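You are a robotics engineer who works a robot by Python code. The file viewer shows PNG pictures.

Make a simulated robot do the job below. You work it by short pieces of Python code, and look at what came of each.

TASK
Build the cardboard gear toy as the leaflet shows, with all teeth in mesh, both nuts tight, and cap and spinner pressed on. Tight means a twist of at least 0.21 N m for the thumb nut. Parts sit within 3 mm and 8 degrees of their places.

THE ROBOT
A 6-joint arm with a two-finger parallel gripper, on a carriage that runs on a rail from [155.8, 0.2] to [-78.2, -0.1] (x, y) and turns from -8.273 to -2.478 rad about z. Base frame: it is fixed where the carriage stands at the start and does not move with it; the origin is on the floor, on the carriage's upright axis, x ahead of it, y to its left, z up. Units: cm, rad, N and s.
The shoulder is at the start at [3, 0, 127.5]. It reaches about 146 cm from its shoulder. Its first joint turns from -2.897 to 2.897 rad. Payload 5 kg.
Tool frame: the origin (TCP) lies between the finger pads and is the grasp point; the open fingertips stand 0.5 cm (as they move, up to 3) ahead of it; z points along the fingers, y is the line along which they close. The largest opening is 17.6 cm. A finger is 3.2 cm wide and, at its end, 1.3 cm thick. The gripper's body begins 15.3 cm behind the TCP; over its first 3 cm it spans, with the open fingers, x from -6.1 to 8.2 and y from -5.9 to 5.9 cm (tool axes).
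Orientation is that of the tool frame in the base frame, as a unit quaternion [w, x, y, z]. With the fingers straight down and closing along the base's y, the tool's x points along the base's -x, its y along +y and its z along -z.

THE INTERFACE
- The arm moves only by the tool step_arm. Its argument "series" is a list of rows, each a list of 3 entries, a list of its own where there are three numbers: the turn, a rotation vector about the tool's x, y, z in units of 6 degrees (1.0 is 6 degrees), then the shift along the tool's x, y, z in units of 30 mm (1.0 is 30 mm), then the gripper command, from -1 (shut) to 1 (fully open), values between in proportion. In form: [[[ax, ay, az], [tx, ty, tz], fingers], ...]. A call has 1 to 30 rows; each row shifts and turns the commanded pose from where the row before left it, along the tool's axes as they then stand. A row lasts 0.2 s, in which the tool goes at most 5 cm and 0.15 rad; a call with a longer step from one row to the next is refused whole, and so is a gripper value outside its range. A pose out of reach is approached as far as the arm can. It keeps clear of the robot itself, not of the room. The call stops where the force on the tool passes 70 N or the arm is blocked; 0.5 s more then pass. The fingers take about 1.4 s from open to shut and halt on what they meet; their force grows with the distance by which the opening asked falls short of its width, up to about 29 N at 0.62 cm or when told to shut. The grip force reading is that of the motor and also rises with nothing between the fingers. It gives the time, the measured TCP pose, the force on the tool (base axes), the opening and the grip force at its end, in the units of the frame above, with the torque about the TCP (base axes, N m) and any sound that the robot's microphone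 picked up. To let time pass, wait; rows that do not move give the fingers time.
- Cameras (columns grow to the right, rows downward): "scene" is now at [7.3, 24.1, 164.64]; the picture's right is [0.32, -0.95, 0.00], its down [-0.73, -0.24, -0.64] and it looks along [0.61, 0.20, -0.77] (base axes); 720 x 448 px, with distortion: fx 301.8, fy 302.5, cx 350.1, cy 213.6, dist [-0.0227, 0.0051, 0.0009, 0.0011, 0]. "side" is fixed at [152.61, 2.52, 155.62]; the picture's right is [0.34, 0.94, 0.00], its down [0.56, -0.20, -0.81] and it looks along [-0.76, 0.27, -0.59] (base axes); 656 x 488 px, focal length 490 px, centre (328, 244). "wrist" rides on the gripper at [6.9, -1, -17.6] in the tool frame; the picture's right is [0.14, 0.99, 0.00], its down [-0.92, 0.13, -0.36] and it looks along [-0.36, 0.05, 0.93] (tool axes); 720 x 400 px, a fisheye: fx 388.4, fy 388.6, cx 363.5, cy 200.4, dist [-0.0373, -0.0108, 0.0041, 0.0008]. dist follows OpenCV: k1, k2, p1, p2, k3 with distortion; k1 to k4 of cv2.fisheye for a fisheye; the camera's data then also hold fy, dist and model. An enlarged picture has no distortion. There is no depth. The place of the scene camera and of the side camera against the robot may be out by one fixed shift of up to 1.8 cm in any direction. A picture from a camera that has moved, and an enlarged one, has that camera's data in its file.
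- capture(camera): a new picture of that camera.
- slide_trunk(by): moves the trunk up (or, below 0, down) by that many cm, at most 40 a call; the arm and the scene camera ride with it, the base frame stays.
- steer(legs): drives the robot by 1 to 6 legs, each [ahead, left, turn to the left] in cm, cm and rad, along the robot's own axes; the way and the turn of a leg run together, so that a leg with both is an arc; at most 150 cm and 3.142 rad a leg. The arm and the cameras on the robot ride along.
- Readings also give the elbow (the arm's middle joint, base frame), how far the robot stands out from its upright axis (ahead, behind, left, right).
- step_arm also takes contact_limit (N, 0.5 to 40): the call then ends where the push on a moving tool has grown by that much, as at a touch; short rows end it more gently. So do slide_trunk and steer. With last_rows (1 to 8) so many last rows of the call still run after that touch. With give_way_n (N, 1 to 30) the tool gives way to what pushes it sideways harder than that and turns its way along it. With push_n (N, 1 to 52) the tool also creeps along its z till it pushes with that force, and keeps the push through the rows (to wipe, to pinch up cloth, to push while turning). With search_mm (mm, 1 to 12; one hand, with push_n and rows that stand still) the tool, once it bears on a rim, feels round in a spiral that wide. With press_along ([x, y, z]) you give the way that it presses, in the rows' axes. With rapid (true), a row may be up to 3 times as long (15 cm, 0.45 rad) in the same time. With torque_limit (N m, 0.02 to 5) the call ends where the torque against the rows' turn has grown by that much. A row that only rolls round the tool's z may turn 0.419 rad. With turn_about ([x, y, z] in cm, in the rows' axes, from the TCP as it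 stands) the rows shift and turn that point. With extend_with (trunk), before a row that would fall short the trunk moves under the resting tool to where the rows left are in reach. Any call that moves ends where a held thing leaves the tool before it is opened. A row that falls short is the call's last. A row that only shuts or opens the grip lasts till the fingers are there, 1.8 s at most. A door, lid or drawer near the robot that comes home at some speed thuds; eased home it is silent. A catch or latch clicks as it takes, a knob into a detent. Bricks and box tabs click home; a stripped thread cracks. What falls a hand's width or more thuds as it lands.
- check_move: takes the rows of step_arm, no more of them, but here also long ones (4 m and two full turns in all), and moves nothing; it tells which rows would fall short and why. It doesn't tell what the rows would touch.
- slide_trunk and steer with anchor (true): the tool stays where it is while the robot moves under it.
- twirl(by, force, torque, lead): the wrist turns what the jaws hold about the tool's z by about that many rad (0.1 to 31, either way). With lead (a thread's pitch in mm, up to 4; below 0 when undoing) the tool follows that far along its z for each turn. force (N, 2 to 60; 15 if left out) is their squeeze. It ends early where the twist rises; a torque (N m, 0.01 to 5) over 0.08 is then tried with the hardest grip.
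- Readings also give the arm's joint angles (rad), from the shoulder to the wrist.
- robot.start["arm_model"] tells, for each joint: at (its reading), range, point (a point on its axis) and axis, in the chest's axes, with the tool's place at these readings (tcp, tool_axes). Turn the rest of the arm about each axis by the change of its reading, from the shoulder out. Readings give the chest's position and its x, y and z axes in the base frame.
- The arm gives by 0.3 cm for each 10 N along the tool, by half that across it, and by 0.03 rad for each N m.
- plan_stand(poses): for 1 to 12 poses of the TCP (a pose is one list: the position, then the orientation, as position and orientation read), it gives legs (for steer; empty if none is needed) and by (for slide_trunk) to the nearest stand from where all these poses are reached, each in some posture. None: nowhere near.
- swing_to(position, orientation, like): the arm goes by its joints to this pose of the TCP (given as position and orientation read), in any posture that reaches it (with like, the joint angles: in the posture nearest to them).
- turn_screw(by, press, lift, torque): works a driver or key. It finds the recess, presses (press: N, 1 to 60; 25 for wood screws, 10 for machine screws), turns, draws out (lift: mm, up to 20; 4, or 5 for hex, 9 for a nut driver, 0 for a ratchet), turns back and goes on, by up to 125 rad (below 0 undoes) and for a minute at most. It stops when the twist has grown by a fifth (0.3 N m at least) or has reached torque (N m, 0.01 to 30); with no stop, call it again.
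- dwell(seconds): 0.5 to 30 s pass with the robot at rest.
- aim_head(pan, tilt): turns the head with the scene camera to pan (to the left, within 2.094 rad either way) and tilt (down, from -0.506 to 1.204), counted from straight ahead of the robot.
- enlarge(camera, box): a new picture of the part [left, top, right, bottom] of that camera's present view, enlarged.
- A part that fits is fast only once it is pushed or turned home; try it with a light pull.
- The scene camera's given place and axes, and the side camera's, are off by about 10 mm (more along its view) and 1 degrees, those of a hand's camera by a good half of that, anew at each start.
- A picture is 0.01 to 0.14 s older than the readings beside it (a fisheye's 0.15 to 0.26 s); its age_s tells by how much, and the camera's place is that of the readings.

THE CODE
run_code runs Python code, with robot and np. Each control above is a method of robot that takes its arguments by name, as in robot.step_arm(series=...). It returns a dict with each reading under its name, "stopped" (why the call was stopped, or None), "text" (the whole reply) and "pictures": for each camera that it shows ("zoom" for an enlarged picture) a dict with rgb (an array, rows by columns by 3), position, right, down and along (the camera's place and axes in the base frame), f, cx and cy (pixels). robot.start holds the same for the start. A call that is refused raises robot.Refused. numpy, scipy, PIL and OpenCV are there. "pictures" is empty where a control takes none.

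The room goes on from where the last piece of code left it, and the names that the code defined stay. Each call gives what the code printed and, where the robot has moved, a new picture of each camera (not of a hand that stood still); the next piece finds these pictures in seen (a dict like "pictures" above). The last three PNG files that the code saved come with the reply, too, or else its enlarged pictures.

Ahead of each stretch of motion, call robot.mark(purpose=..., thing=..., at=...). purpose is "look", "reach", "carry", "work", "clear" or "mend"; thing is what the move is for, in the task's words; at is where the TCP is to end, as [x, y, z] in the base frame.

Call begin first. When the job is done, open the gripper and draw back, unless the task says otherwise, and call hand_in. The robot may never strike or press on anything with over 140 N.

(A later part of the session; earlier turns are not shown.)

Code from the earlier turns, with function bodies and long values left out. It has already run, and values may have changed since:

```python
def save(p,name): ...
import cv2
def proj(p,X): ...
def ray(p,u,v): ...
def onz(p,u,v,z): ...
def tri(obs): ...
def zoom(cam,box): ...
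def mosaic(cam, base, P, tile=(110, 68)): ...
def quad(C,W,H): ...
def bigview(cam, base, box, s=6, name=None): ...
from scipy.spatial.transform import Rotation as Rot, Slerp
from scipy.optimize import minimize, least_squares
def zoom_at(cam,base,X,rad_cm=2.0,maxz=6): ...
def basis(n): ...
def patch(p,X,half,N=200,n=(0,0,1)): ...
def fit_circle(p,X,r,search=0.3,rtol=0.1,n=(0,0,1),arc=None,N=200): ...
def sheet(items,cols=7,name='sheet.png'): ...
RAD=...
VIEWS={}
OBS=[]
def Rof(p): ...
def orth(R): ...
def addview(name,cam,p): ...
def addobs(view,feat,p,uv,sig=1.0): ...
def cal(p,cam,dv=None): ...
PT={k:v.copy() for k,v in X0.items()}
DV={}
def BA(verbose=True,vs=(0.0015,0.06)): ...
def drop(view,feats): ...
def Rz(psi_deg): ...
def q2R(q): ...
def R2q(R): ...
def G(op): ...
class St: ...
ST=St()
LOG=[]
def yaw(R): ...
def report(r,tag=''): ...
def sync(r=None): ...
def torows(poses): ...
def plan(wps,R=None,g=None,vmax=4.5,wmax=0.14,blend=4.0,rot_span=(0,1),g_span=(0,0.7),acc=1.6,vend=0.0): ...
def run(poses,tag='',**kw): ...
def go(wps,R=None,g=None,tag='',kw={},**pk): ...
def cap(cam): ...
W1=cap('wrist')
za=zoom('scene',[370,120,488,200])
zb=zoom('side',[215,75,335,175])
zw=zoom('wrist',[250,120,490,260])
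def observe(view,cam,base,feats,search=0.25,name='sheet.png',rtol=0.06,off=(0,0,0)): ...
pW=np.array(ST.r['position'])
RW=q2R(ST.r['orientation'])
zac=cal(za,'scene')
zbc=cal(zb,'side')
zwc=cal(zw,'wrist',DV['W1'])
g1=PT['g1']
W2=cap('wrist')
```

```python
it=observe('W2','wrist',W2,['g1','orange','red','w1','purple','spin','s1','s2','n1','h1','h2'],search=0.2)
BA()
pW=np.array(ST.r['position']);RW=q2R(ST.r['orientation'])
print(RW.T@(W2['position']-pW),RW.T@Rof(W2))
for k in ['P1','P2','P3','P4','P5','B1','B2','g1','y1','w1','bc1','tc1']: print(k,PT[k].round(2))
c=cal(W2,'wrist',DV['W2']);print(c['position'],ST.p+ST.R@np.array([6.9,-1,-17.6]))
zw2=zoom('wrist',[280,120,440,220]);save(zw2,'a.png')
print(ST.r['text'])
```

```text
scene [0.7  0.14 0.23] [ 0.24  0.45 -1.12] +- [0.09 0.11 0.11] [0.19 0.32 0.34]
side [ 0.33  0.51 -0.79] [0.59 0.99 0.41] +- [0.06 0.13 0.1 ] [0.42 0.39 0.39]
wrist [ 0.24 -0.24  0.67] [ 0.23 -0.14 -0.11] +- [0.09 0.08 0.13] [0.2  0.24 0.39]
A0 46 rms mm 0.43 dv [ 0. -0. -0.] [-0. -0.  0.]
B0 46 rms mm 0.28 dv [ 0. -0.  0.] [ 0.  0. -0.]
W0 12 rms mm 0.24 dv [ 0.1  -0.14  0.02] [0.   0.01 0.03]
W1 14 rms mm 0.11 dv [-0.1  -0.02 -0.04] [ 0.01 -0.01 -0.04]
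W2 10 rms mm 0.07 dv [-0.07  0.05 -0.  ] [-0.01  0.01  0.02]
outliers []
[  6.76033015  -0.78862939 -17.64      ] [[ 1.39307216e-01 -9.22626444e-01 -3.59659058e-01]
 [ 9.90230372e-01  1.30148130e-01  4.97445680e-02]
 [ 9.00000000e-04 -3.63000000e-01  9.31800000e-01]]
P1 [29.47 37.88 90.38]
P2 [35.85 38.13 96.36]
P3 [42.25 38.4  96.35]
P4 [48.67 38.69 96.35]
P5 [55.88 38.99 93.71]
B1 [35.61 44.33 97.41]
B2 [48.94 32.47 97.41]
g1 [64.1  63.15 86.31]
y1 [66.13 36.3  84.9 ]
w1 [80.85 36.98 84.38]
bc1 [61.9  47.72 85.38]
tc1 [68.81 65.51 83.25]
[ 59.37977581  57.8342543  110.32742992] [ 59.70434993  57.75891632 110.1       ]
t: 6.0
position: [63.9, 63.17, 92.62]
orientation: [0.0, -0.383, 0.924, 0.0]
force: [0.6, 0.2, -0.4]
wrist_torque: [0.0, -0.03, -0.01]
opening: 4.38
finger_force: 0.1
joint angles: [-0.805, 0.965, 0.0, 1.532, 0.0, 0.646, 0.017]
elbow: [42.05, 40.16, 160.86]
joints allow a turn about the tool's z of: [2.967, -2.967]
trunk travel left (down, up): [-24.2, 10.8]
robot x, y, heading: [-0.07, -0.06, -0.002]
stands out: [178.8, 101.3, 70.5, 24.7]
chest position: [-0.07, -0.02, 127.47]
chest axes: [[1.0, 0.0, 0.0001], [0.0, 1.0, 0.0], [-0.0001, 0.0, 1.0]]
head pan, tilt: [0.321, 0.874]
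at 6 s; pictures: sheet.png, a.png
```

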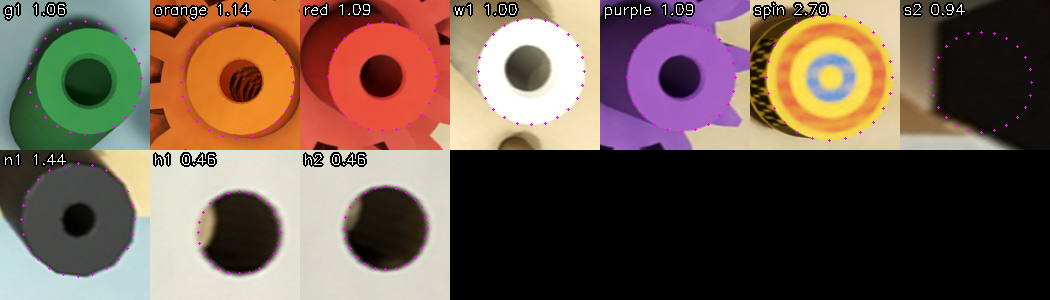

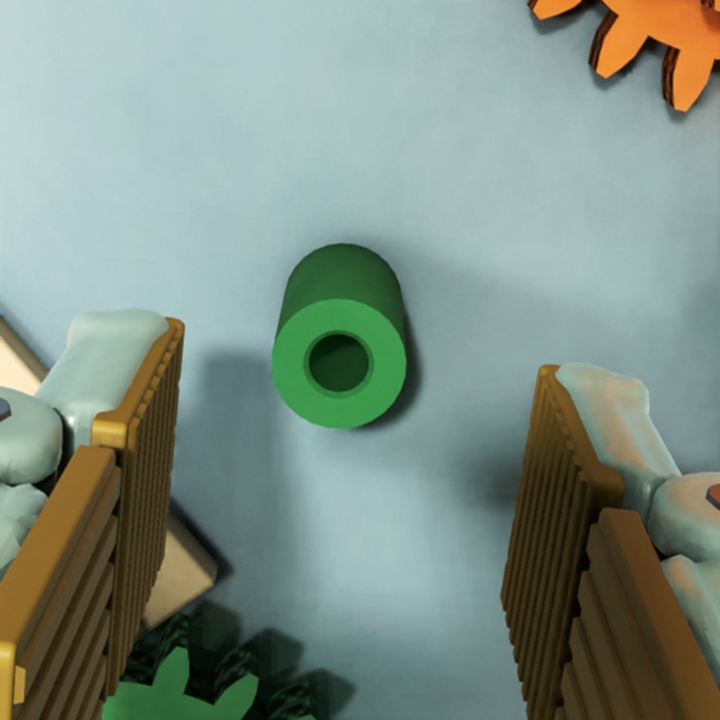

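```python
drop('W2',['s2'])
it=observe('W2','wrist',W2,['g1','orange','red','w1','purple','spin','n1','h1','h2'],search=0.2)
BA(vs=(0.0015,0.08))
for k in ['P1','P2','P3','P4','P5','B1','B2','g1','y1','w1','bc1','tc1']: print(k,PT[k].round(2))
RCT=orth(np.array([[0.1393,-0.9226,-0.3597],[0.9902,0.1301,0.0497],[0.0009,-0.3630,0.9318]]));PCT=np.array([6.92,-0.88,-17.67])
def intool(p):
    q=dict(p);q['position']=PCT.copy();q['right'],q['down'],q['along']=RCT.T
    return cal(q,'wrist')
def toolpose(view):
    V=VIEWS[view];dv=DV[view];Rc=Rot.from_rotvec(dv[:3]).as_matrix()@V['R']
    R=Rc@RCT.T;pc=V['pos']+dv[3:]
    return pc-R@PCT,R
for v,l in(('W1',LOG[0]),('W2',LOG[1])):
    p,R=toolpose(v);print(v,p.round(2),'vs cmd',(p-l[4]).round(2),np.degrees(Rot.from_matrix(R@l[5].T).as_rotvec()).round(2),'vs read',(p-l[2]).round(2))
zt=intool(zw2)
for nm,(u,v) in {'-y+x':(184,321),'+y+x':(540,368),'-y-x':(166,548),'+y-x':(502,596)}.items(): print(nm,[onz(zt,u,v,z).round(2) for z in(2.0,2.35,2.7)])
zt=intool(zw)
for nm,(u,v) in {'-y+x':(196,276),'+y+x':(463,309),'-y-x':(187,422),'+y-x':(437,462)}.items(): print(nm,[onz(zt,u,v,z).round(2) for z in(2.0,2.35,2.7)])
p,R=toolpose('W2');print(R.T@(PT['g1']-p))
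```

```text
scene [0.71 0.14 0.25] [ 0.24  0.44 -1.09] +- [0.09 0.12 0.13] [0.21 0.33 0.35]
side [ 0.28  0.51 -0.76] [0.61 0.97 0.28] +- [0.06 0.14 0.11] [0.45 0.4  0.44]
wrist [ 0.23 -0.23  0.69] [ 0.2  -0.12 -0.09] +- [0.09 0.09 0.15] [0.22 0.26 0.39]
A0 46 rms mm 0.43 dv [ 0. -0. -0.] [-0. -0.  0.]
B0 46 rms mm 0.27 dv [ 0. -0.  0.] [ 0.  0. -0.]
W0 12 rms mm 0.26 dv [ 0.08 -0.13  0.01] [0.   0.01 0.03]
W1 14 rms mm 0.11 dv [-0.09 -0.03 -0.05] [ 0.02 -0.03 -0.07]
W2 9 rms mm 0.06 dv [-0.06  0.07  0.02] [-0.02  0.02  0.04]
outliers []
P1 [29.52 37.91 90.33]
P2 [35.9  38.15 96.31]
P3 [42.3  38.42 96.31]
P4 [48.73 38.71 96.31]
P5 [55.93 39.01 93.67]
B1 [35.66 44.36 97.37]
B2 [48.99 32.48 97.36]
g1 [64.2  63.15 86.26]
y1 [66.19 36.31 84.85]
w1 [80.91 36.98 84.34]
bc1 [61.97 47.74 85.33]
tc1 [68.89 65.55 83.2 ]
W1 [ 65.04  24.03 112.05] vs cmd [0.04 0.03 0.05] [-0.34 -0.08 -0.24] vs read [-0.07 -0.16 -0.04]
W2 [63.9  63.35 92.62] vs cmd [0.02 0.01 0.12] [-0.06  0.07  0.05] vs read [0.   0.18 0.  ]
-y+x [array([ 1.52, -2.32,  2.  ]), array([ 1.42, -2.35,  2.35]), array([ 1.32, -2.38,  2.7 ])]
+y+x [array([1.48, 2.01, 2.  ]), array([1.38, 2.06, 2.35]), array([1.28, 2.11, 2.7 ])]
-y-x [array([-1.46, -2.29,  2.  ]), array([-1.61, -2.32,  2.35]), array([-1.76, -2.35,  2.7 ])]
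+y-x [array([-1.57,  2.02,  2.  ]), array([-1.73,  2.07,  2.35]), array([-1.88,  2.12,  2.7 ])]
-y+x [array([ 1.5 , -2.64,  2.  ]), array([ 1.4 , -2.68,  2.35]), array([ 1.3 , -2.71,  2.7 ])]
+y+x [array([1.49, 2.33, 2.  ]), array([1.4 , 2.38, 2.35]), array([1.3 , 2.44, 2.7 ])]
-y-x [array([-1.43, -2.58,  2.  ]), array([-1.58, -2.61,  2.35]), array([-1.73, -2.65,  2.7 ])]
+y-x [array([-1.65,  2.35,  2.  ]), array([-1.81,  2.4 ,  2.35]), array([-1.96,  2.45,  2.7 ])]
[-0.07994456 -0.35450048  6.35820097]
at 6 s; pictures: sheet.png
```

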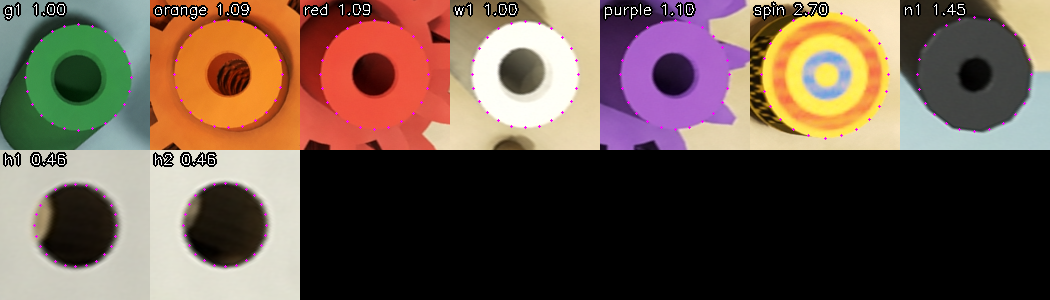

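```python
GC=np.array([-0.08,-0.145])
def grip(op,tag='grip',n=1):
    g=G(op) if op>0 else -1.0
    return run([(ST.p,ST.R,g)]*n,tag)
p,R=toolpose('W2');t=R.T@(PT['g1']-p)
d=R@np.array([t[0]-GC[0],t[1]-GC[1],t[2]-0.3]);print(d)
tgt=ST.p+d
robot.mark(purpose='reach',thing='green spacer',at=tgt.round(1).tolist())
r=go([tgt],g=G(3.6),tag='down',vmax=2.0,acc=1.0)
r=grip(1.6)
H0=cap('wrist');zh=zoom('wrist',[280,140,440,240]);save(zh,'a.png')
Xc,rr,s,vis=fit_circle(intool(zh),np.array([*GC,0.3]),1.0,0.3,0.06);print(Xc,rr,s);save(vis,'v.png')
```

```text
[ 0.14093756 -0.15401077 -6.05822637]
down t 7.4 pos [64.07 63.04 86.47] d [ 0.05 -0.15  0.03] dR [-0.04  0.11  0.03] yaw 45.0 F [0.5, -0.4, 0.9] T [0.02, -0.03, 0.02] op 3.64 ff 0.0 stop None
   | joints allow a turn about the tool's z of: [2.967, -2.967]
grip t 8.6 pos [64.07 63.03 86.49] d [ 0.05 -0.16  0.05] dR [-0.04  0.11  0.03] yaw 45.0 F [0.8, -0.1, 0.0] T [0.01, 0.02, 0.01] op 2.0 ff 13.7 stop None
   | mean force: [0.07, 0.14, 0.03]
   | joints allow a turn about the tool's z of: [2.967, -2.967]
[-0.0798875  -0.15196562  0.3       ] 0.99716875 2.546442747116089
at 9 s; pictures: scene, wrist, side, a.png, v.png
```

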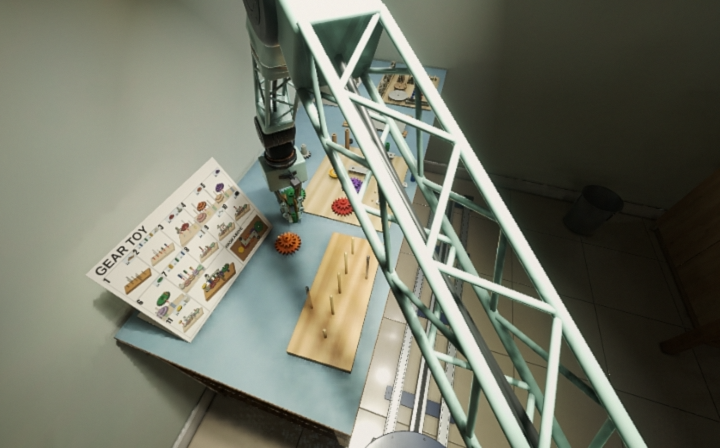

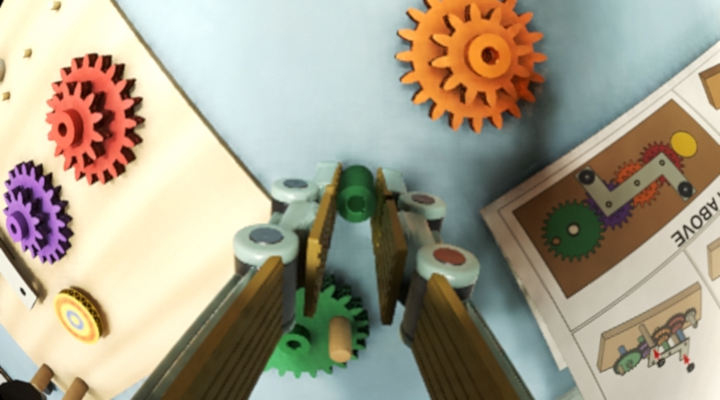

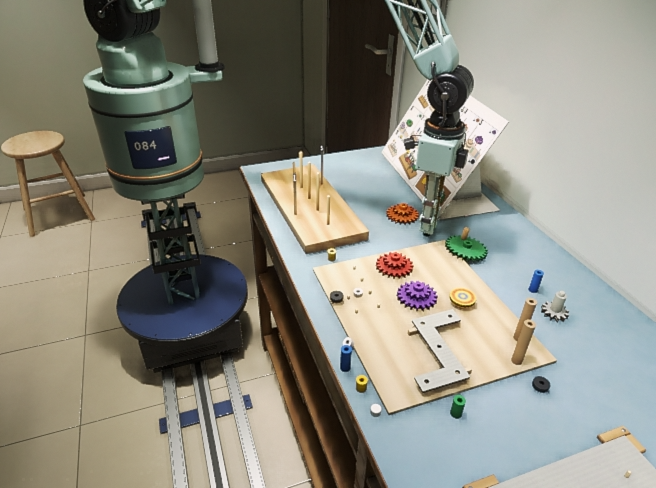

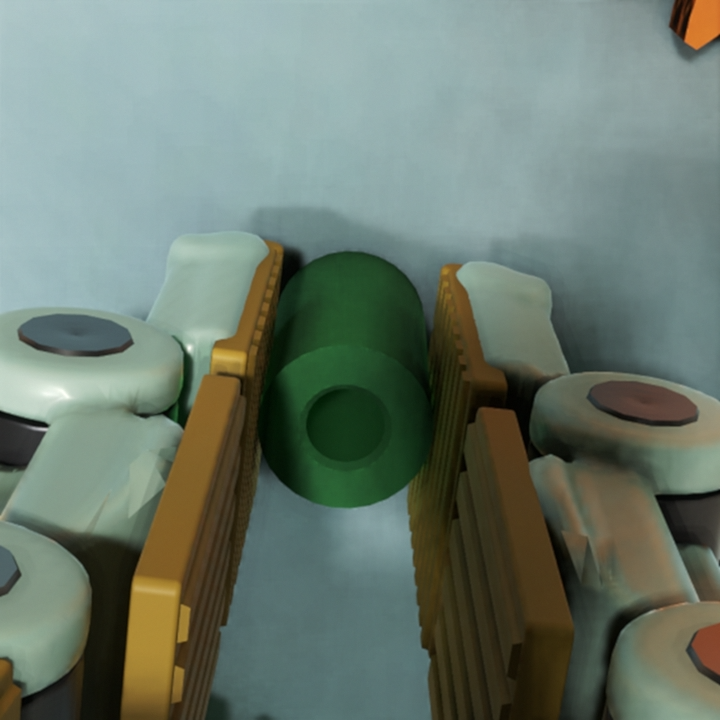

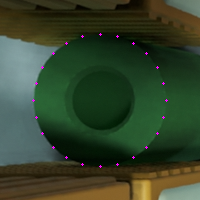

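```python
it=observe('W3','wrist',H0,['orange','red','purple','spin'],search=0.25,name=None)
BA(vs=(0.0015,0.08),verbose=False)
p3,R3=toolpose('W3');print(p3,ST.p,np.degrees(Rot.from_matrix(R3@ST.R.T).as_rotvec()).round(2))
zs=zoom('side',[380,180,488,260]);zc_=zoom('scene',[235,170,353,243])
def drawpts(p,pts,col=(255,0,255),im=None,r=1):
    im=p['rgb'].copy() if im is None else im
    for X in pts:
        u,v=proj(p,X);cv2.circle(im,(int(round(u*8)),int(round(v*8))),r*8,col,-1,cv2.LINE_AA,3)
    return im
pts=[p3+R3@np.array([x-0.08,y-0.145,2.3]) for x in(-1.6,1.6) for y in(-2.3,-1,1,2.3)]
a=drawpts(cal(zs,'side'),pts);b=drawpts(cal(zc_,'scene'),pts)
save(np.hstack([cv2.resize(a[100:400,150:450],None,fx=2,fy=2),cv2.resize(b[50:350,200:500],None,fx=2,fy=2)]),'a.png')
HV=R3.T@np.array([0,0,-1.]);print(HV)
zt=intool(zh)
for nm,(u,v) in {'-y+x':(282,243),'+y+x':(443,266)}.items(): print(nm,[onz(zt,u,v,z).round(2) for z in(2.0,2.35,2.7)])
P4=PT['P4'];hov=np.array([P4[0]+1.1,P4[1]+1.1,P4[2]+4.2+2.0])
robot.mark(purpose='carry',thing='green spacer',at=[*P4[:2].round(1),89.6])
r=go([ST.p+[0,0,10],[hov[0]+5,hov[1]+7,hov[2]+1],hov],tag='carry',blend=7)
W4=cap('wrist')
it=observe('W4','wrist',W4,['P1','P2','P3','P4','P5','B1','B2','y1','w1','n1','orange'],search=0.25)
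```

```text
[64.14257798 63.09218458 86.53419828] [64.0172175  63.19104912 86.44177363] [0.07 0.09 0.04]
[-2.96156190e-04 -2.00881205e-03  9.99997938e-01]
-y+x [array([ 1.54, -1.13,  2.  ]), array([ 1.44, -1.14,  2.35]), array([ 1.34, -1.15,  2.7 ])]
+y+x [array([1.5 , 0.81, 2.  ]), array([1.4 , 0.84, 2.35]), array([1.3 , 0.87, 2.7 ])]
carry t 11.3 pos [ 49.92  39.67 102.42] d [ 0.09 -0.08 -0.12] dR [0.11 0.04 0.03] yaw 45.0 F [0.5, 0.0, 0.1] T [0.0, -0.01, -0.02] op 2.0 ff 13.7 stop None
   | joints allow a turn about the tool's z of: [2.967, -2.967]
at 11 s; pictures: scene, wrist, side, a.png, sheet.png
```

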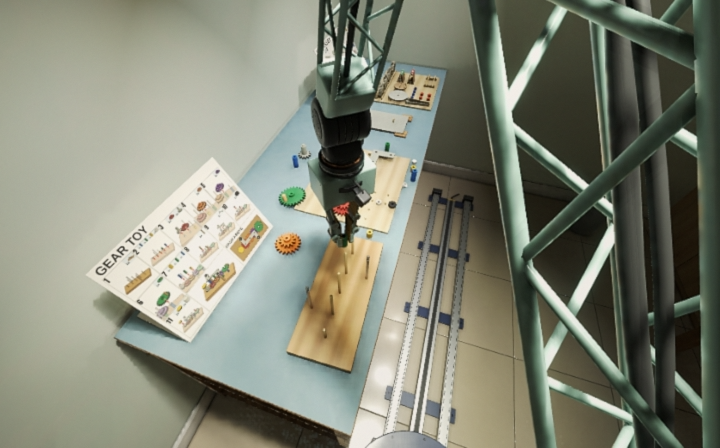

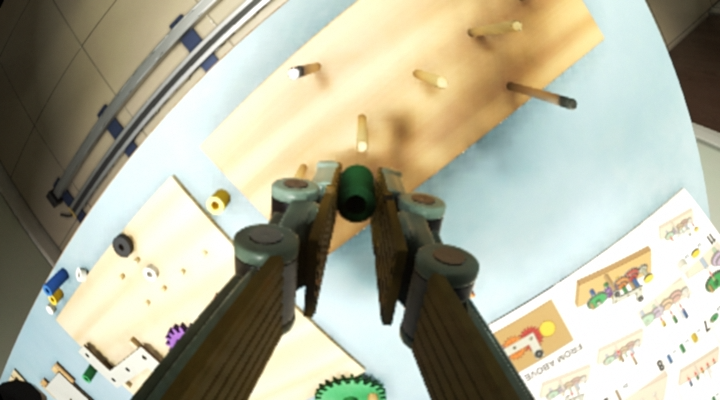

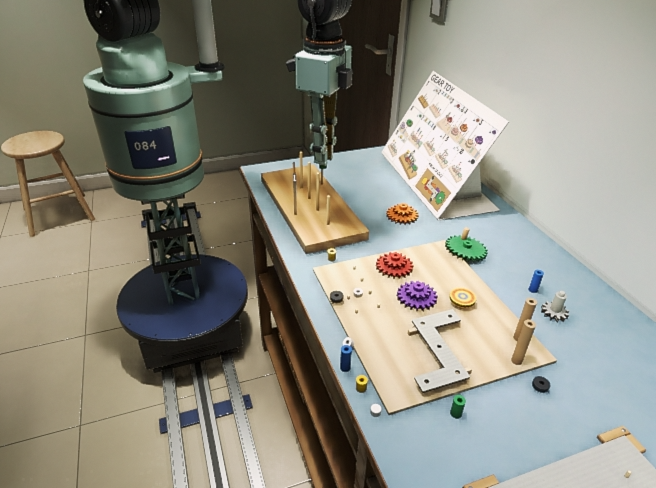

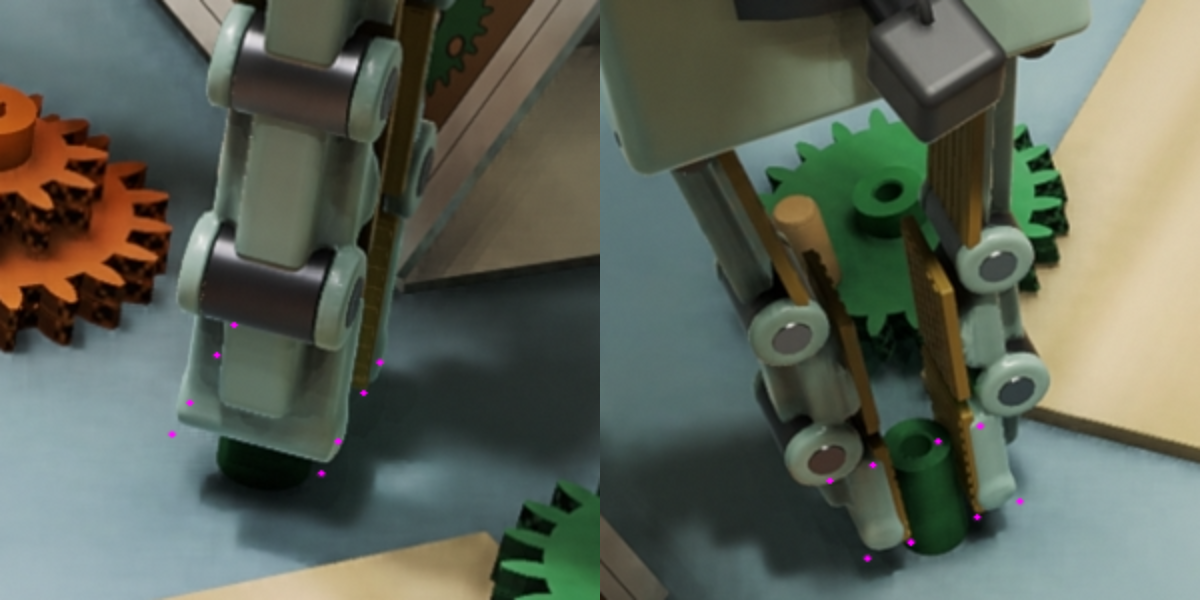

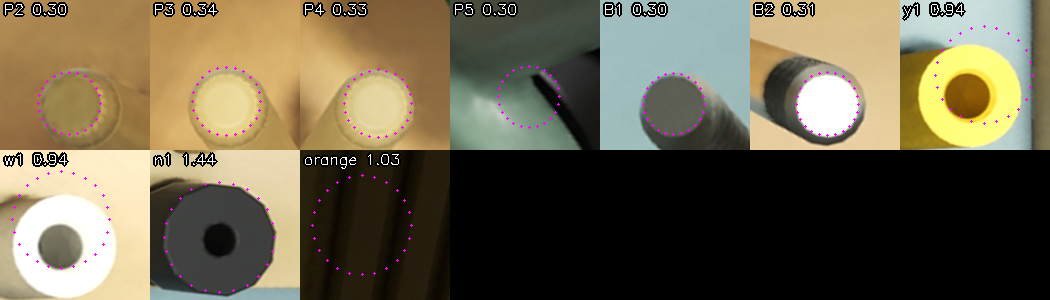

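```python
drop('W4',['P5','orange','y1','w1','n1'])
BA(vs=(0.0015,0.08),verbose=False)
it=observe('W4','wrist',W4,['P2','P3','P4','B1','B2','y1','w1','n1','y2','b2','g2'],search=0.15)
BA(vs=(0.0015,0.08))
zh=zoom('wrist',[290,105,430,225]);save(zh,'a.png')
Xc,rr,s,vis=fit_circle(intool(zh),np.array([*GC,0.3]),1.0,0.3,0.06);print(Xc,rr,s)
for k in ['P1','P2','P3','P4','P5','B1','B2','g1','y1','w1','bc1','tc1']: print(k,PT[k].round(2))
def cmpviews():
    for v,l in VL.items():
        p,R=toolpose(v);print(v,p.round(2),'vs cmd',(p-l[4]).round(2),np.degrees(Rot.from_matrix(R@l[5].T).as_rotvec()).round(2),'vs read',(p-l[2]).round(2),np.degrees(Rot.from_matrix(R@l[3].T).as_rotvec()).round(2))
VL={'W1':LOG[0],'W2':LOG[1],'W3':LOG[3],'W4':LOG[-1]};cmpviews()
```

```text
scene [0.68 0.1  0.17] [ 0.35  0.29 -1.06] +- [0.08 0.1  0.11] [0.2  0.32 0.34]
side [ 0.29  0.42 -0.8 ] [0.84 1.07 0.12] +- [0.06 0.12 0.1 ] [0.4  0.39 0.39]
wrist [ 0.11 -0.21  0.63] [ 0.18 -0.04 -0.03] +- [0.08 0.07 0.13] [0.2  0.25 0.39]
A0 46 rms mm 0.46 dv [ 0. -0. -0.] [-0. -0.  0.]
B0 46 rms mm 0.27 dv [ 0. -0.  0.] [ 0.  0. -0.]
W0 12 rms mm 0.2 dv [ 0.04 -0.09 -0.  ] [0.   0.01 0.03]
W1 14 rms mm 0.17 dv [-0.17  0.01 -0.06] [ 0.07 -0.11 -0.08]
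W2 9 rms mm 0.08 dv [-0.12  0.1   0.03] [-0.02 -0.06  0.04]
W3 4 rms mm 0.07 dv [ 0.04 -0.02 -0.01] [-0.05  0.02 -0.  ]
W4 11 rms mm 0.54 dv [ 0.15 -0.04  0.02] [0.   0.14 0.02]
outliers [('W4', 'y2', 1.6)]
[-0.20304687 -0.14913437  0.3       ] 0.9971687499999999 3.001722812652588
P1 [29.64 37.86 90.3 ]
P2 [36.01 38.11 96.31]
P3 [42.45 38.39 96.29]
P4 [48.89 38.69 96.3 ]
P5 [56.06 39.   93.66]
B1 [35.78 44.33 97.36]
B2 [49.15 32.46 97.36]
g1 [64.29 63.16 86.24]
y1 [66.31 36.29 84.83]
w1 [81.05 37.   84.3 ]
bc1 [62.09 47.74 85.32]
tc1 [68.98 65.56 83.18]
W1 [ 65.07  23.93 112.03] vs cmd [ 0.07 -0.07  0.03] [-0.41 -0.04 -0.25] vs read [-0.04 -0.26 -0.06] [-0.1   0.09 -0.18]
W2 [63.9  63.25 92.61] vs cmd [ 0.02 -0.09  0.11] [-0.12  0.1   0.06] vs read [-0.    0.08 -0.01] [-0.12  0.1   0.03]
W3 [64.12 63.05 86.53] vs cmd [ 0.1  -0.14  0.08] [0.05 0.11 0.04] vs read [0.05 0.02 0.04] [0.1  0.   0.01]
W4 [ 49.85  39.69 102.41] vs cmd [ 0.02 -0.05 -0.13] [0.19 0.1  0.12] vs read [-0.07  0.02 -0.01] [0.08 0.06 0.1 ]
at 11 s; pictures: sheet.png, a.png
```

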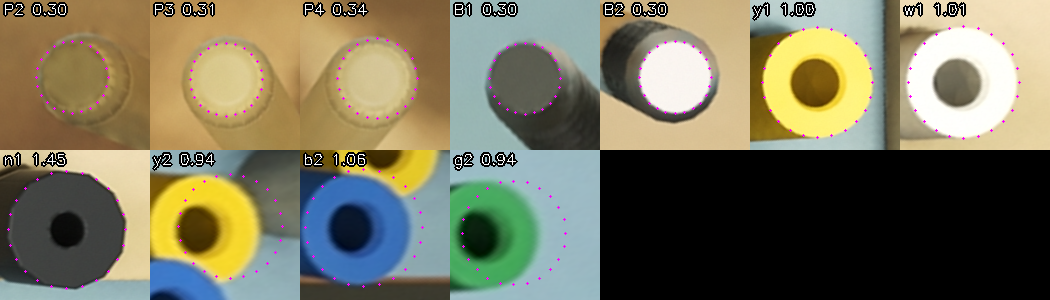

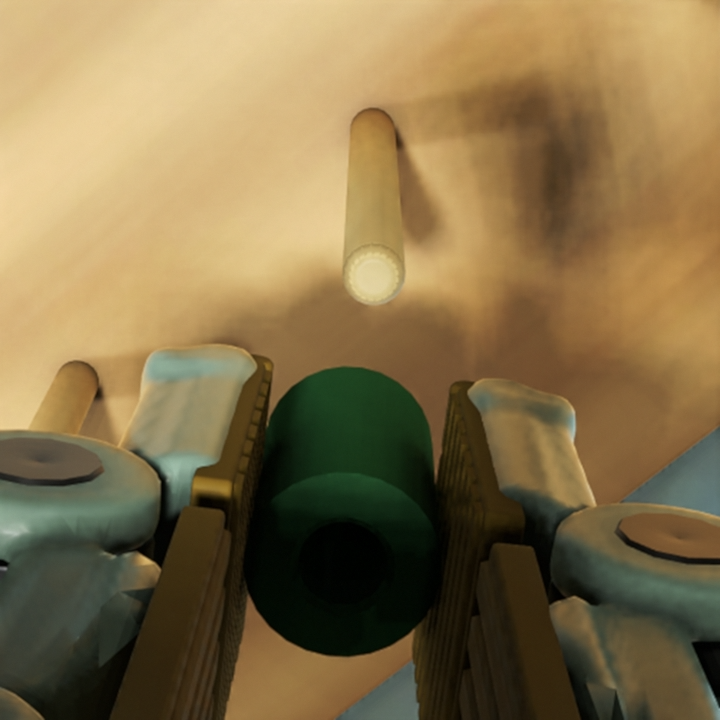

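```python
it=observe('W4','wrist',W4,['y2','b2','g2','cap'],search=0.2,off=(-0.35,0,0))
BA(vs=(0.0015,0.08))
zt=intool(zh)
Xb,rr,s,vis=fit_circle(zt,np.array([*GC,4.2]),1.0,0.3,0.0,arc=np.radians(np.linspace(-70,70,50)));print('bottom',Xb,rr,s)
Xc,rr,s,vis2=fit_circle(zt,np.array([*GC,0.3]),1.0,0.3,0.06);print('top',Xc,rr,s)
save(np.hstack([vis,vis2]),'v.png')
print([onz(intool(H0),*uv,4.2) for uv in [(357,165.5)]])
cmpviews()
p,R=toolpose('W4');print(R.T@(PT['P4']-p))
```

```text
scene [0.71 0.08 0.14] [ 0.32  0.38 -1.04] +- [0.08 0.1  0.11] [0.2  0.32 0.34]
side [ 0.26  0.39 -0.82] [0.92 0.94 0.22] +- [0.06 0.12 0.1 ] [0.4  0.39 0.39]
wrist [ 0.08 -0.26  0.57] [ 0.3  -0.06 -0.04] +- [0.08 0.07 0.13] [0.2  0.25 0.39]
A0 46 rms mm 0.45 dv [ 0. -0. -0.] [-0. -0.  0.]
B0 46 rms mm 0.26 dv [ 0. -0.  0.] [ 0.  0. -0.]
W0 12 rms mm 0.19 dv [ 0.09 -0.07 -0.01] [0.01 0.01 0.04]
W1 14 rms mm 0.17 dv [-0.17  0.03 -0.08] [ 0.07 -0.09 -0.07]
W2 9 rms mm 0.09 dv [-0.14  0.11  0.03] [-0.01 -0.06  0.04]
W3 4 rms mm 0.06 dv [ 0.03 -0.01 -0.01] [-0.04  0.01 -0.  ]
W4 12 rms mm 0.2 dv [ 0.17 -0.14  0.04] [-0.04  0.14 -0.01]
outliers []
bottom [-0.216875   -0.05078125  4.2       ] 1.0 3.5785892009735107
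top [-0.17190312 -0.04720937  0.3       ] 0.9971687499999999 3.0083096027374268
[array([ 0.73362445, -0.19389198,  4.2       ])]
W1 [ 65.08  23.95 112.04] vs cmd [ 0.08 -0.05  0.04] [-0.41 -0.02 -0.26] vs read [-0.03 -0.24 -0.05] [-0.09  0.11 -0.19]
W2 [63.9  63.24 92.61] vs cmd [ 0.03 -0.1   0.11] [-0.14  0.11  0.06] vs read [ 0.    0.07 -0.01] [-0.14  0.11  0.04]
W3 [64.13 63.04 86.53] vs cmd [ 0.11 -0.15  0.08] [0.05 0.12 0.04] vs read [0.06 0.01 0.04] [0.09 0.01 0.01]
W4 [ 49.84  39.69 102.39] vs cmd [ 0.01 -0.05 -0.15] [0.2  0.01 0.14] vs read [-0.08  0.02 -0.03] [ 0.09 -0.04  0.11]
[1.42890405 0.03042306 6.06615587]
at 11 s; pictures: sheet.png, v.png
```

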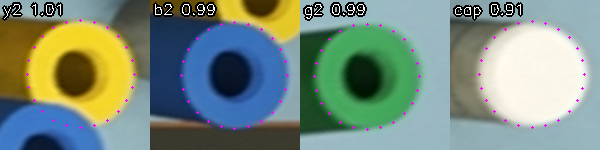

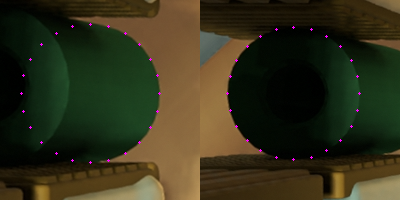

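```python
def upd():
    global GC
    t=intool(zw2);a=[onz(t,u,v,2.3) for u,v in[(184,321),(540,368),(166,548),(502,596)]]
    GC=np.mean(a,0)[:2];return GC
print(upd())
def line(p0,p1,step,R=None,g=None):
    n=max(1,int(np.ceil(np.linalg.norm(p1-p0)/step-1e-6)))
    return [(p0+(p1-p0)*(i+1)/n,ST.R if R is None else R,ST.g if g is None else g) for i in range(n)]
def thread(view,pin,bot,zend,tag='thread',limit=4,slow=0.8,**kw):
    # bot: held part's bottom centre in tool frame; zend: world z at which this bottom is to end
    p,R=toolpose(view);B=p+R@np.asarray(bot);T=PT[pin] if isinstance(pin,str) else pin
    off=ST.p-B
    a=T+off+[0,0,0.9];b=T+off+[0,0,0.2];c=T+off+[0,0,-slow];e=np.array([T[0],T[1],zend])+off
    ps=line(ST.p,a,0.5)+line(a,b,0.35)+line(b,c,0.25)
    if e[2]<c[2]-0.8: ps+=line(c,e+[0,0,0.5],1.0)+line(e+[0,0,0.5],e,0.25)
    elif e[2]<c[2]: ps+=line(c,e,0.25)
    print('shift',(T-B).round(2),'rows',len(ps),'end',e.round(2))
    r=run(ps,tag,contact_limit=limit,**kw);ST.goal=e
    return r
PLATE=PT['bc1'][2]
robot.mark(purpose='carry',thing='green spacer',at=[48.9,38.7,89.6])
r=thread('W4','P4',[-0.2,-0.05,4.2],PLATE+0.05)
```

```text
[-0.22296797 -0.03252287]
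shift [-1.21 -1.09 -1.87] rows 22 end [48.63 38.65 89.74]
thread t 17.8 pos [48.61 38.83 89.84] d [-0.02  0.18  0.1 ] dR [ 0.04 -0.11  0.03] yaw 45.0 F [1.8, -0.4, -0.1] T [0.1, -0.09, 0.0] op 2.0 ff 13.3 stop None
   | joints allow a turn about the tool's z of: [3.142, -2.967]
at 18 s; pictures: scene, wrist, side
```

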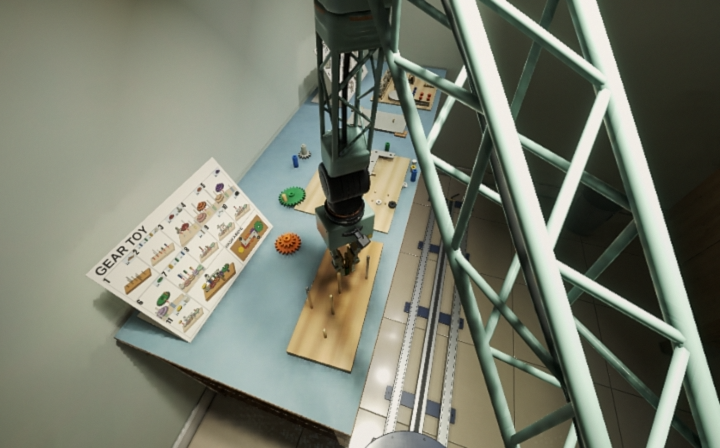

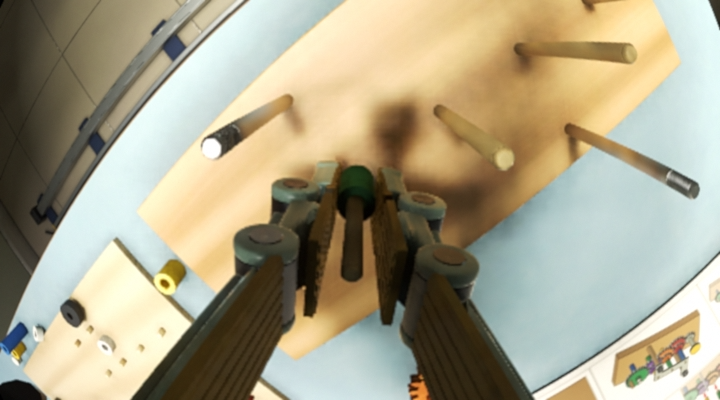

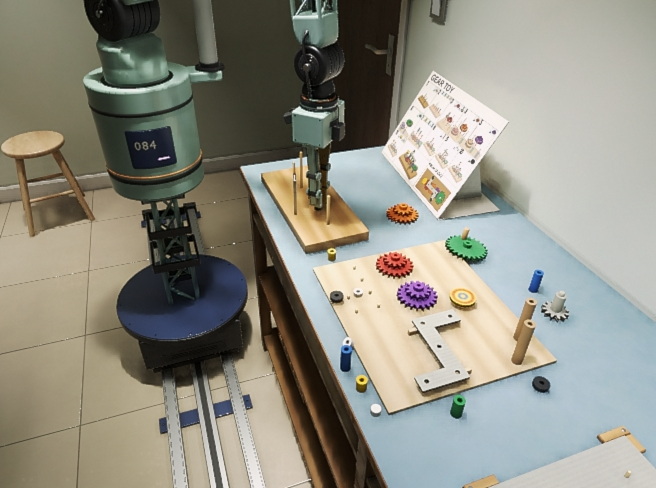

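```python
GONE={'g1'}
def hidden(X,p,R,op,held=None,m=0.0):
    t=R.T@(X-p);s=np.linspace(0.02,0.98,200)[:,None];P=PCT+(t-PCT)*s
    ay=np.abs(P[:,1]);ax=np.abs(P[:,0]);z=P[:,2];mm=m*s[:,0]
    h=((ax<1.7+mm)&(ay>op/2-mm)&(ay<op/2+1.4+mm)&(z<2.3)&(z>-3))|((ax<2.2+mm)&(ay>op/2-mm)&(ay<op/2+3.0+mm)&(z<-1)&(z>-8.5))|((ax<1.8+mm)&(ay>op/2-mm)&(ay<max(op/2+2.6,5)+mm)&(z<-8))
    if held: h|=(np.hypot(P[:,0],P[:,1])<held[0]+mm)&(z>held[1])&(z<held[2])
    return h.any()
NV=[5]
def look(feats=None,held=None,search=0.3,maxd=48,show=True,must=()):
    view=f'W{NV[0]}';NV[0]+=1
    W=cap('wrist');ST.W=W;addview(view,'wrist',W);VL[view]=LOG[-1];DV[view]=np.zeros(6)
    p,R=toolpose(view);c=cal(W,'wrist');op=ST.r['opening']
    fs=[]
    for k in (feats or RAD):
        if k in GONE: continue
        u,v=proj(c,PT[k]);d=np.linalg.norm(PT[k]-c['position']);mg=RAD[k]/d*390+6
        if k in must or (mg<u<720-mg and mg<v<400-mg and d<maxd and (PT[k]-c['position'])@c['along']>0 and not hidden(PT[k],p,R,op,held,RAD[k]*0.7)): fs.append(k)
    Z={}
    for k in fs:
        z=zoom_at('wrist',c,PT[k],RAD[k]+search+0.4)
        if z is not None: Z[k]=z
    for it,srch in enumerate((search,0.12)):
        items=[];drop(view,list(PT))
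        for k,z in Z.items():
            zc=cal(z,'wrist',DV[view]);Xc,rr,s,vis=fit_circle(zc,PT[k],RAD[k],srch,0.06,N=150)
            ok=s>1.6 and np.abs(Xc-PT[k]).max()<srch*1.02 and (abs(rr/RAD[k]-1)<0.045 or RAD[k]<0.5)
            if ok: addobs(view,k,z,proj(zc,Xc),(3.0 if k[0]=='P' else 1.0) if RAD[k]<0.4 else 1.0)
            items.append((f'{k} {rr:.2f} {s:.1f}'+('' if ok else ' X'),vis))
        if it==0: PNP(view)
    BA(vs=(0.002,0.08),verbose=False);upd()
    if show and items: sheet(items,8)
    p,R=toolpose(view);l=LOG[-1]
    print(view,'n',sum(o[0]==view for o in OBS),'vs cmd',(p-l[4]).round(2),np.degrees(Rot.from_matrix(R@l[5].T).as_rotvec()).round(2),'vs read',(p-l[2]).round(2),'res mm',resid(view),'GC',GC.round(2))
    ST.view=view
    return view
def resid(view):
    V=VIEWS[view];c=cal(dict(position=V['pos'],right=V['R'][:,0],down=V['R'][:,1],along=V['R'][:,2]),V['cam'],DV[view]);R=Rof(c)
    return {o[1]:round(10*float(np.linalg.norm(np.cross(R.T@(PT[o[1]]-c['position']),o[2]))),1) for o in OBS if o[0]==view}
def PNP(view):
    ob=[o for o in OBS if o[0]==view];V=VIEWS[view]
    if not ob:return
    base=dict(position=V['pos'],right=V['R'][:,0],down=V['R'][:,1],along=V['R'][:,2])
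    def f(dv):
        c=cal(base,V['cam'],dv);R=Rof(c);r=[]
        for o in ob:
            e=np.cross(R.T@(PT[o[1]]-c['position']),o[2])/0.03;r.append(e/(1+(e@e)/4)**0.35)
        return np.concatenate(r+[dv[:3]/0.002,dv[3:]/0.1])
    DV[view]=least_squares(f,np.zeros(6),x_scale=[.002]*3+[.1]*3).x
# faster BA through a sparse Jacobian pattern is not needed yet
v=look(held=(1.0,0.3,4.2),show=False)
robot.mark(purpose='clear',thing='green spacer',at=[48.6,38.7,101])
r=grip(3.4,'open')
y1=PT['y1']
robot.mark(purpose='reach',thing='yellow spacer',at=[*y1[:2].round(1),85.3])
r=go([[ST.p[0],ST.p[1],103],[y1[0]-1,y1[1],101],[y1[0]+0.1,y1[1],91]],Rz(25),G(3.8),tag='to y1',blend=4,rot_span=(0.35,0.85),g_span=(0.35,0.8))
v=look(must=['y1'])
```

```text
W5 n 6 vs cmd [-0.    0.01  0.2 ] [0.06 0.16 0.06] vs read [ 0.01 -0.17  0.1 ] res mm {'P2': 0.2, 'P3': 0.2, 'P4': 0.0, 'B1': 0.0, 'B2': 0.0, 'n1': 0.0} GC [-0.34 -0.02]
open t 18.6 pos [48.58 38.83 89.84] d [-0.05  0.18  0.1 ] dR [0.11 0.04 0.03] yaw 45.0 F [-0.4, -0.1, 0.1] T [0.0, -0.01, -0.01] op 3.39 ff 0.2 stop None
   | mean force: [1.08, -0.11, 0.11]
   | joints allow a turn about the tool's z of: [3.142, -2.967]
to y1 t 21.3 pos [66.49 36.45 91.1 ] d [0.03 0.03 0.1 ] dR [0.   0.   0.29] yaw 25.3 F [0.2, 0.6, -0.5] T [0.0, -0.04, -0.02] op 3.66 ff 0.1 stop None
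   | joints allow a turn about the tool's z of: [2.793, -2.967]
W6 n 2 vs cmd [ 0.02 -0.02  0.09] [0.17 0.18 0.02] vs read [-0.02 -0.06 -0.01] res mm {'y1': 0.0, 'orange': 0.1} GC [-0.3  -0.01]
at 21 s; pictures: scene, wrist, side, sheet.png
```

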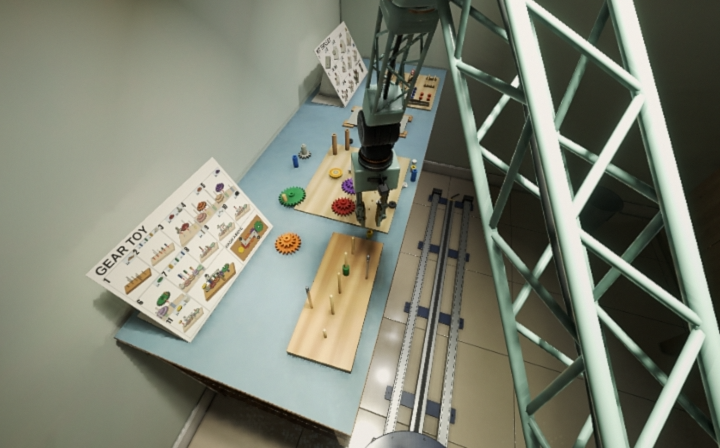

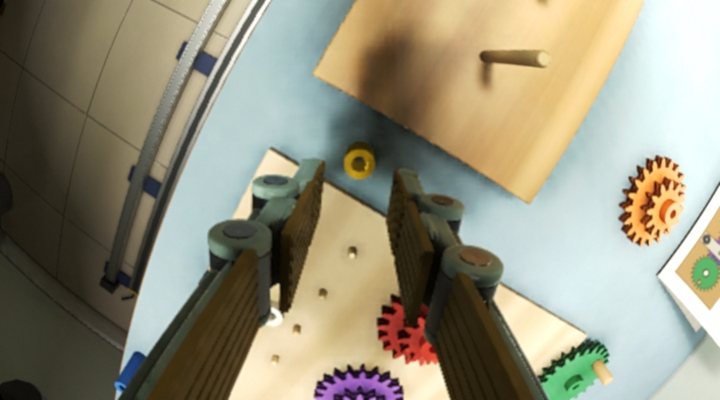

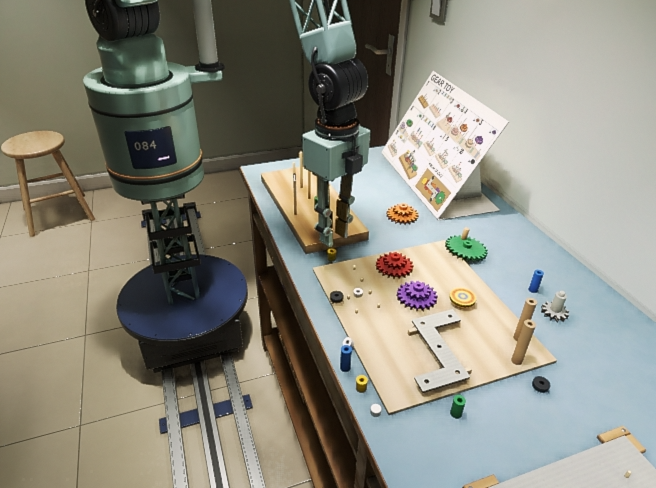

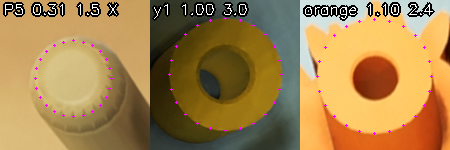

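```python
def descend_grip(name,ztop,op_open,op_grip,thing,dx=0.0,X=None):
    p,R=toolpose(ST.view);t=R.T@((PT[name] if X is None else X)-p)
    d=R@np.array([t[0]-GC[0]-dx,t[1]-GC[1],t[2]-ztop]);tgt=ST.p+d;print('descend',d.round(2))
    robot.mark(purpose='reach',thing=thing,at=tgt.round(1).tolist())
    r=go([tgt-R[:,2]*min(2.5,0.5*np.linalg.norm(d)),tgt],g=G(op_open),tag='down',vmax=2.0,acc=1.0,blend=1.5)
    if r['stopped']: return r
    r=grip(op_grip);GONE.add(name);return r
def inhand(ztop,L,r=1.0,bottom=True,box=(290,120,430,240),name='v.png'):
    zh=zoom('wrist',box);zt=intool(zh);ST.zh=zh
    Xc,rr,s,vis=fit_circle(zt,np.array([*GC,ztop]),r,0.3,0.05);print('top',Xc.round(3),round(rr,3),round(s,1));vs=[vis]
    Xb=None
    if bottom:
        Xb,r2,s,vis=fit_circle(zt,np.array([Xc[0],Xc[1],ztop+L]),r,0.2,0.0,arc=np.radians(np.linspace(-70,70,50)));print('bottom',Xb.round(3),round(s,1));vs.append(vis)
    save(np.hstack(vs+[cv2.resize(zh['rgb'],(200,200),interpolation=cv2.INTER_AREA)]),name)
    return Xc,Xb
def hover_over(pin,botz,psi,ahead=1.5,up=2.0):
    T=PT[pin] if isinstance(pin,str) else pin;R=Rz(psi)
    return T+[0,0,up+botz]-R@np.array([ahead+GC[0],GC[1],0])
r=descend_grip('y1',0.55,3.4,1.6,'yellow spacer')
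hov=hover_over('P3',3.05,35)
robot.mark(purpose='carry',thing='yellow spacer',at=[*PT['P3'][:2].round(1),88.4])
r=go([[ST.p[0],ST.p[1],103.5],[hov[0]+3,hov[1]+0.5,103],hov],Rz(35),tag='carry',blend=6,rot_span=(0.2,0.9))
v=look(held=(1.0,0.55,3.05));Xc,Xb=inhand(0.55,2.5)
p,R=toolpose(v);print(R.T@(PT['P3']-p))
```

```text
descend [-0.42 -0.12 -5.78]
down t 22.8 pos [65.94 36.17 85.36] d [-0.09 -0.13  0.14] dR [ 0.07 -0.34  0.07] yaw 25.1 F [-0.1, 0.4, 5.2] T [-0.12, -0.09, -0.04] op 3.41 ff 0.1 stop None
   | joints allow a turn about the tool's z of: [2.967, -3.142]
grip t 23.5 pos [65.98 36.16 85.27] d [-0.05 -0.14  0.05] dR [ 0.07 -0.34  0.07] yaw 25.1 F [0.1, 0.0, 4.0] T [0.05, 0.01, -0.03] op 2.02 ff 13.7 stop None
   | mean force: [-0.6, -0.02, 2.96]
   | joints allow a turn about the tool's z of: [2.967, -3.142]
carry t 26.4 pos [ 43.28  39.04 101.26] d [-0.12 -0.13 -0.01] dR [-0.03  0.11 -0.2 ] yaw 34.8 F [-0.5, -0.7, -0.9] T [-0.02, -0.01, -0.02] op 2.02 ff 13.8 stop None
   | joints allow a turn about the tool's z of: [2.793, -3.142]
W7 n 5 vs cmd [-0.1  -0.09 -0.01] [ 0.11  0.16 -0.22] vs read [0.01 0.04 0.  ] res mm {'P1': 0.6, 'P2': 0.6, 'P3': 0.5, 'B1': 0.0, 'B2': 0.0} GC [-0.33 -0.  ]
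top [-0.451 -0.02   0.55 ] 0.997 2.5
bottom [-0.471 -0.015  3.05 ] 3.5
[ 1.04267045 -0.00909021  5.04535161]
at 26 s; pictures: scene, wrist, side, sheet.png, v.png
```

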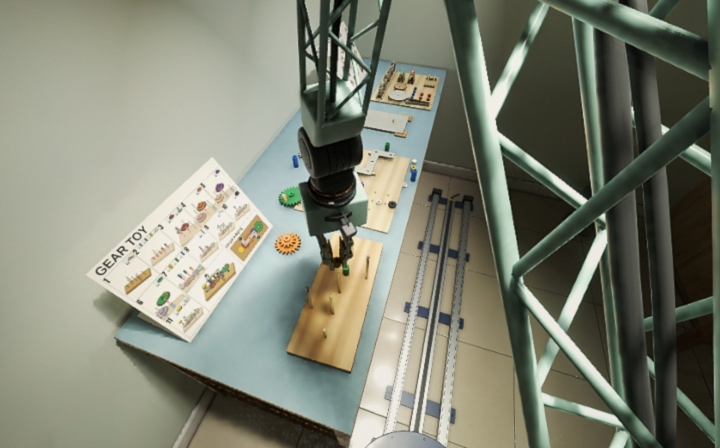

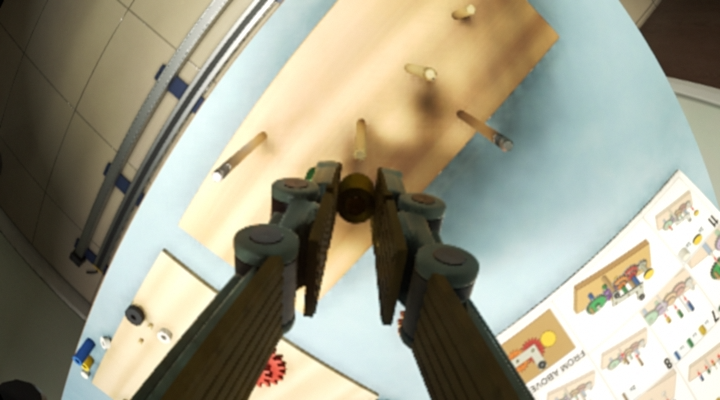

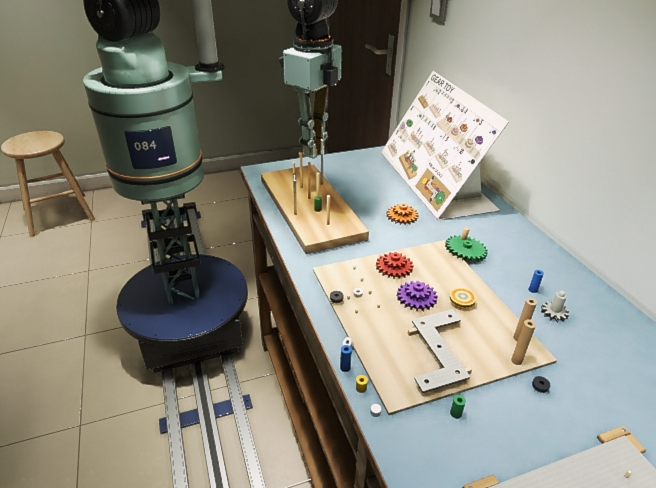

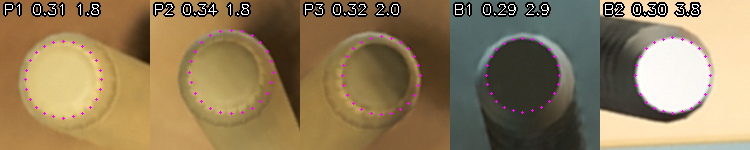

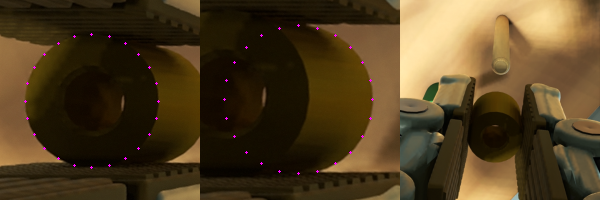

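```python
r=thread(v,'P3',[Xb[0],Xb[1],3.05],PLATE+0.03)
if not r['stopped']:
    robot.mark(purpose='clear',thing='yellow spacer',at=[*ST.p[:2].round(1),101])
    r=grip(3.4,'open')
    w1=PT['w1']
    for k in['w1','n1','k2','k3','k4','k5','k6','w2','b2','tc2','tc3']:print(k,PT[k].round(2))
```

```text
shift [-1.25 -0.85 -1.99] rows 22 end [42.14 38.31 88.43]
thread t 30.2 pos [42.07 38.3  96.11] d [-0.07 -0.01  7.68] dR [-0.03  0.11 -0.2 ] yaw 34.8 F [3.0, 1.4, -1.5] T [-0.09, -0.01, 0.02] op 2.02 ff 13.2 stop stopped in row 14: the force on the tool changed by as much as was asked; the commanded pose now lies on the row's line, as far along as the tool got
   | joints allow a turn about the tool's z of: [2.793, -3.142]
   | stopped in row 14: the force on the tool changed by as much as was asked; the commanded pose now lies on the row's line, as far along as the tool got
at 30 s; pictures: scene, wrist, side
```

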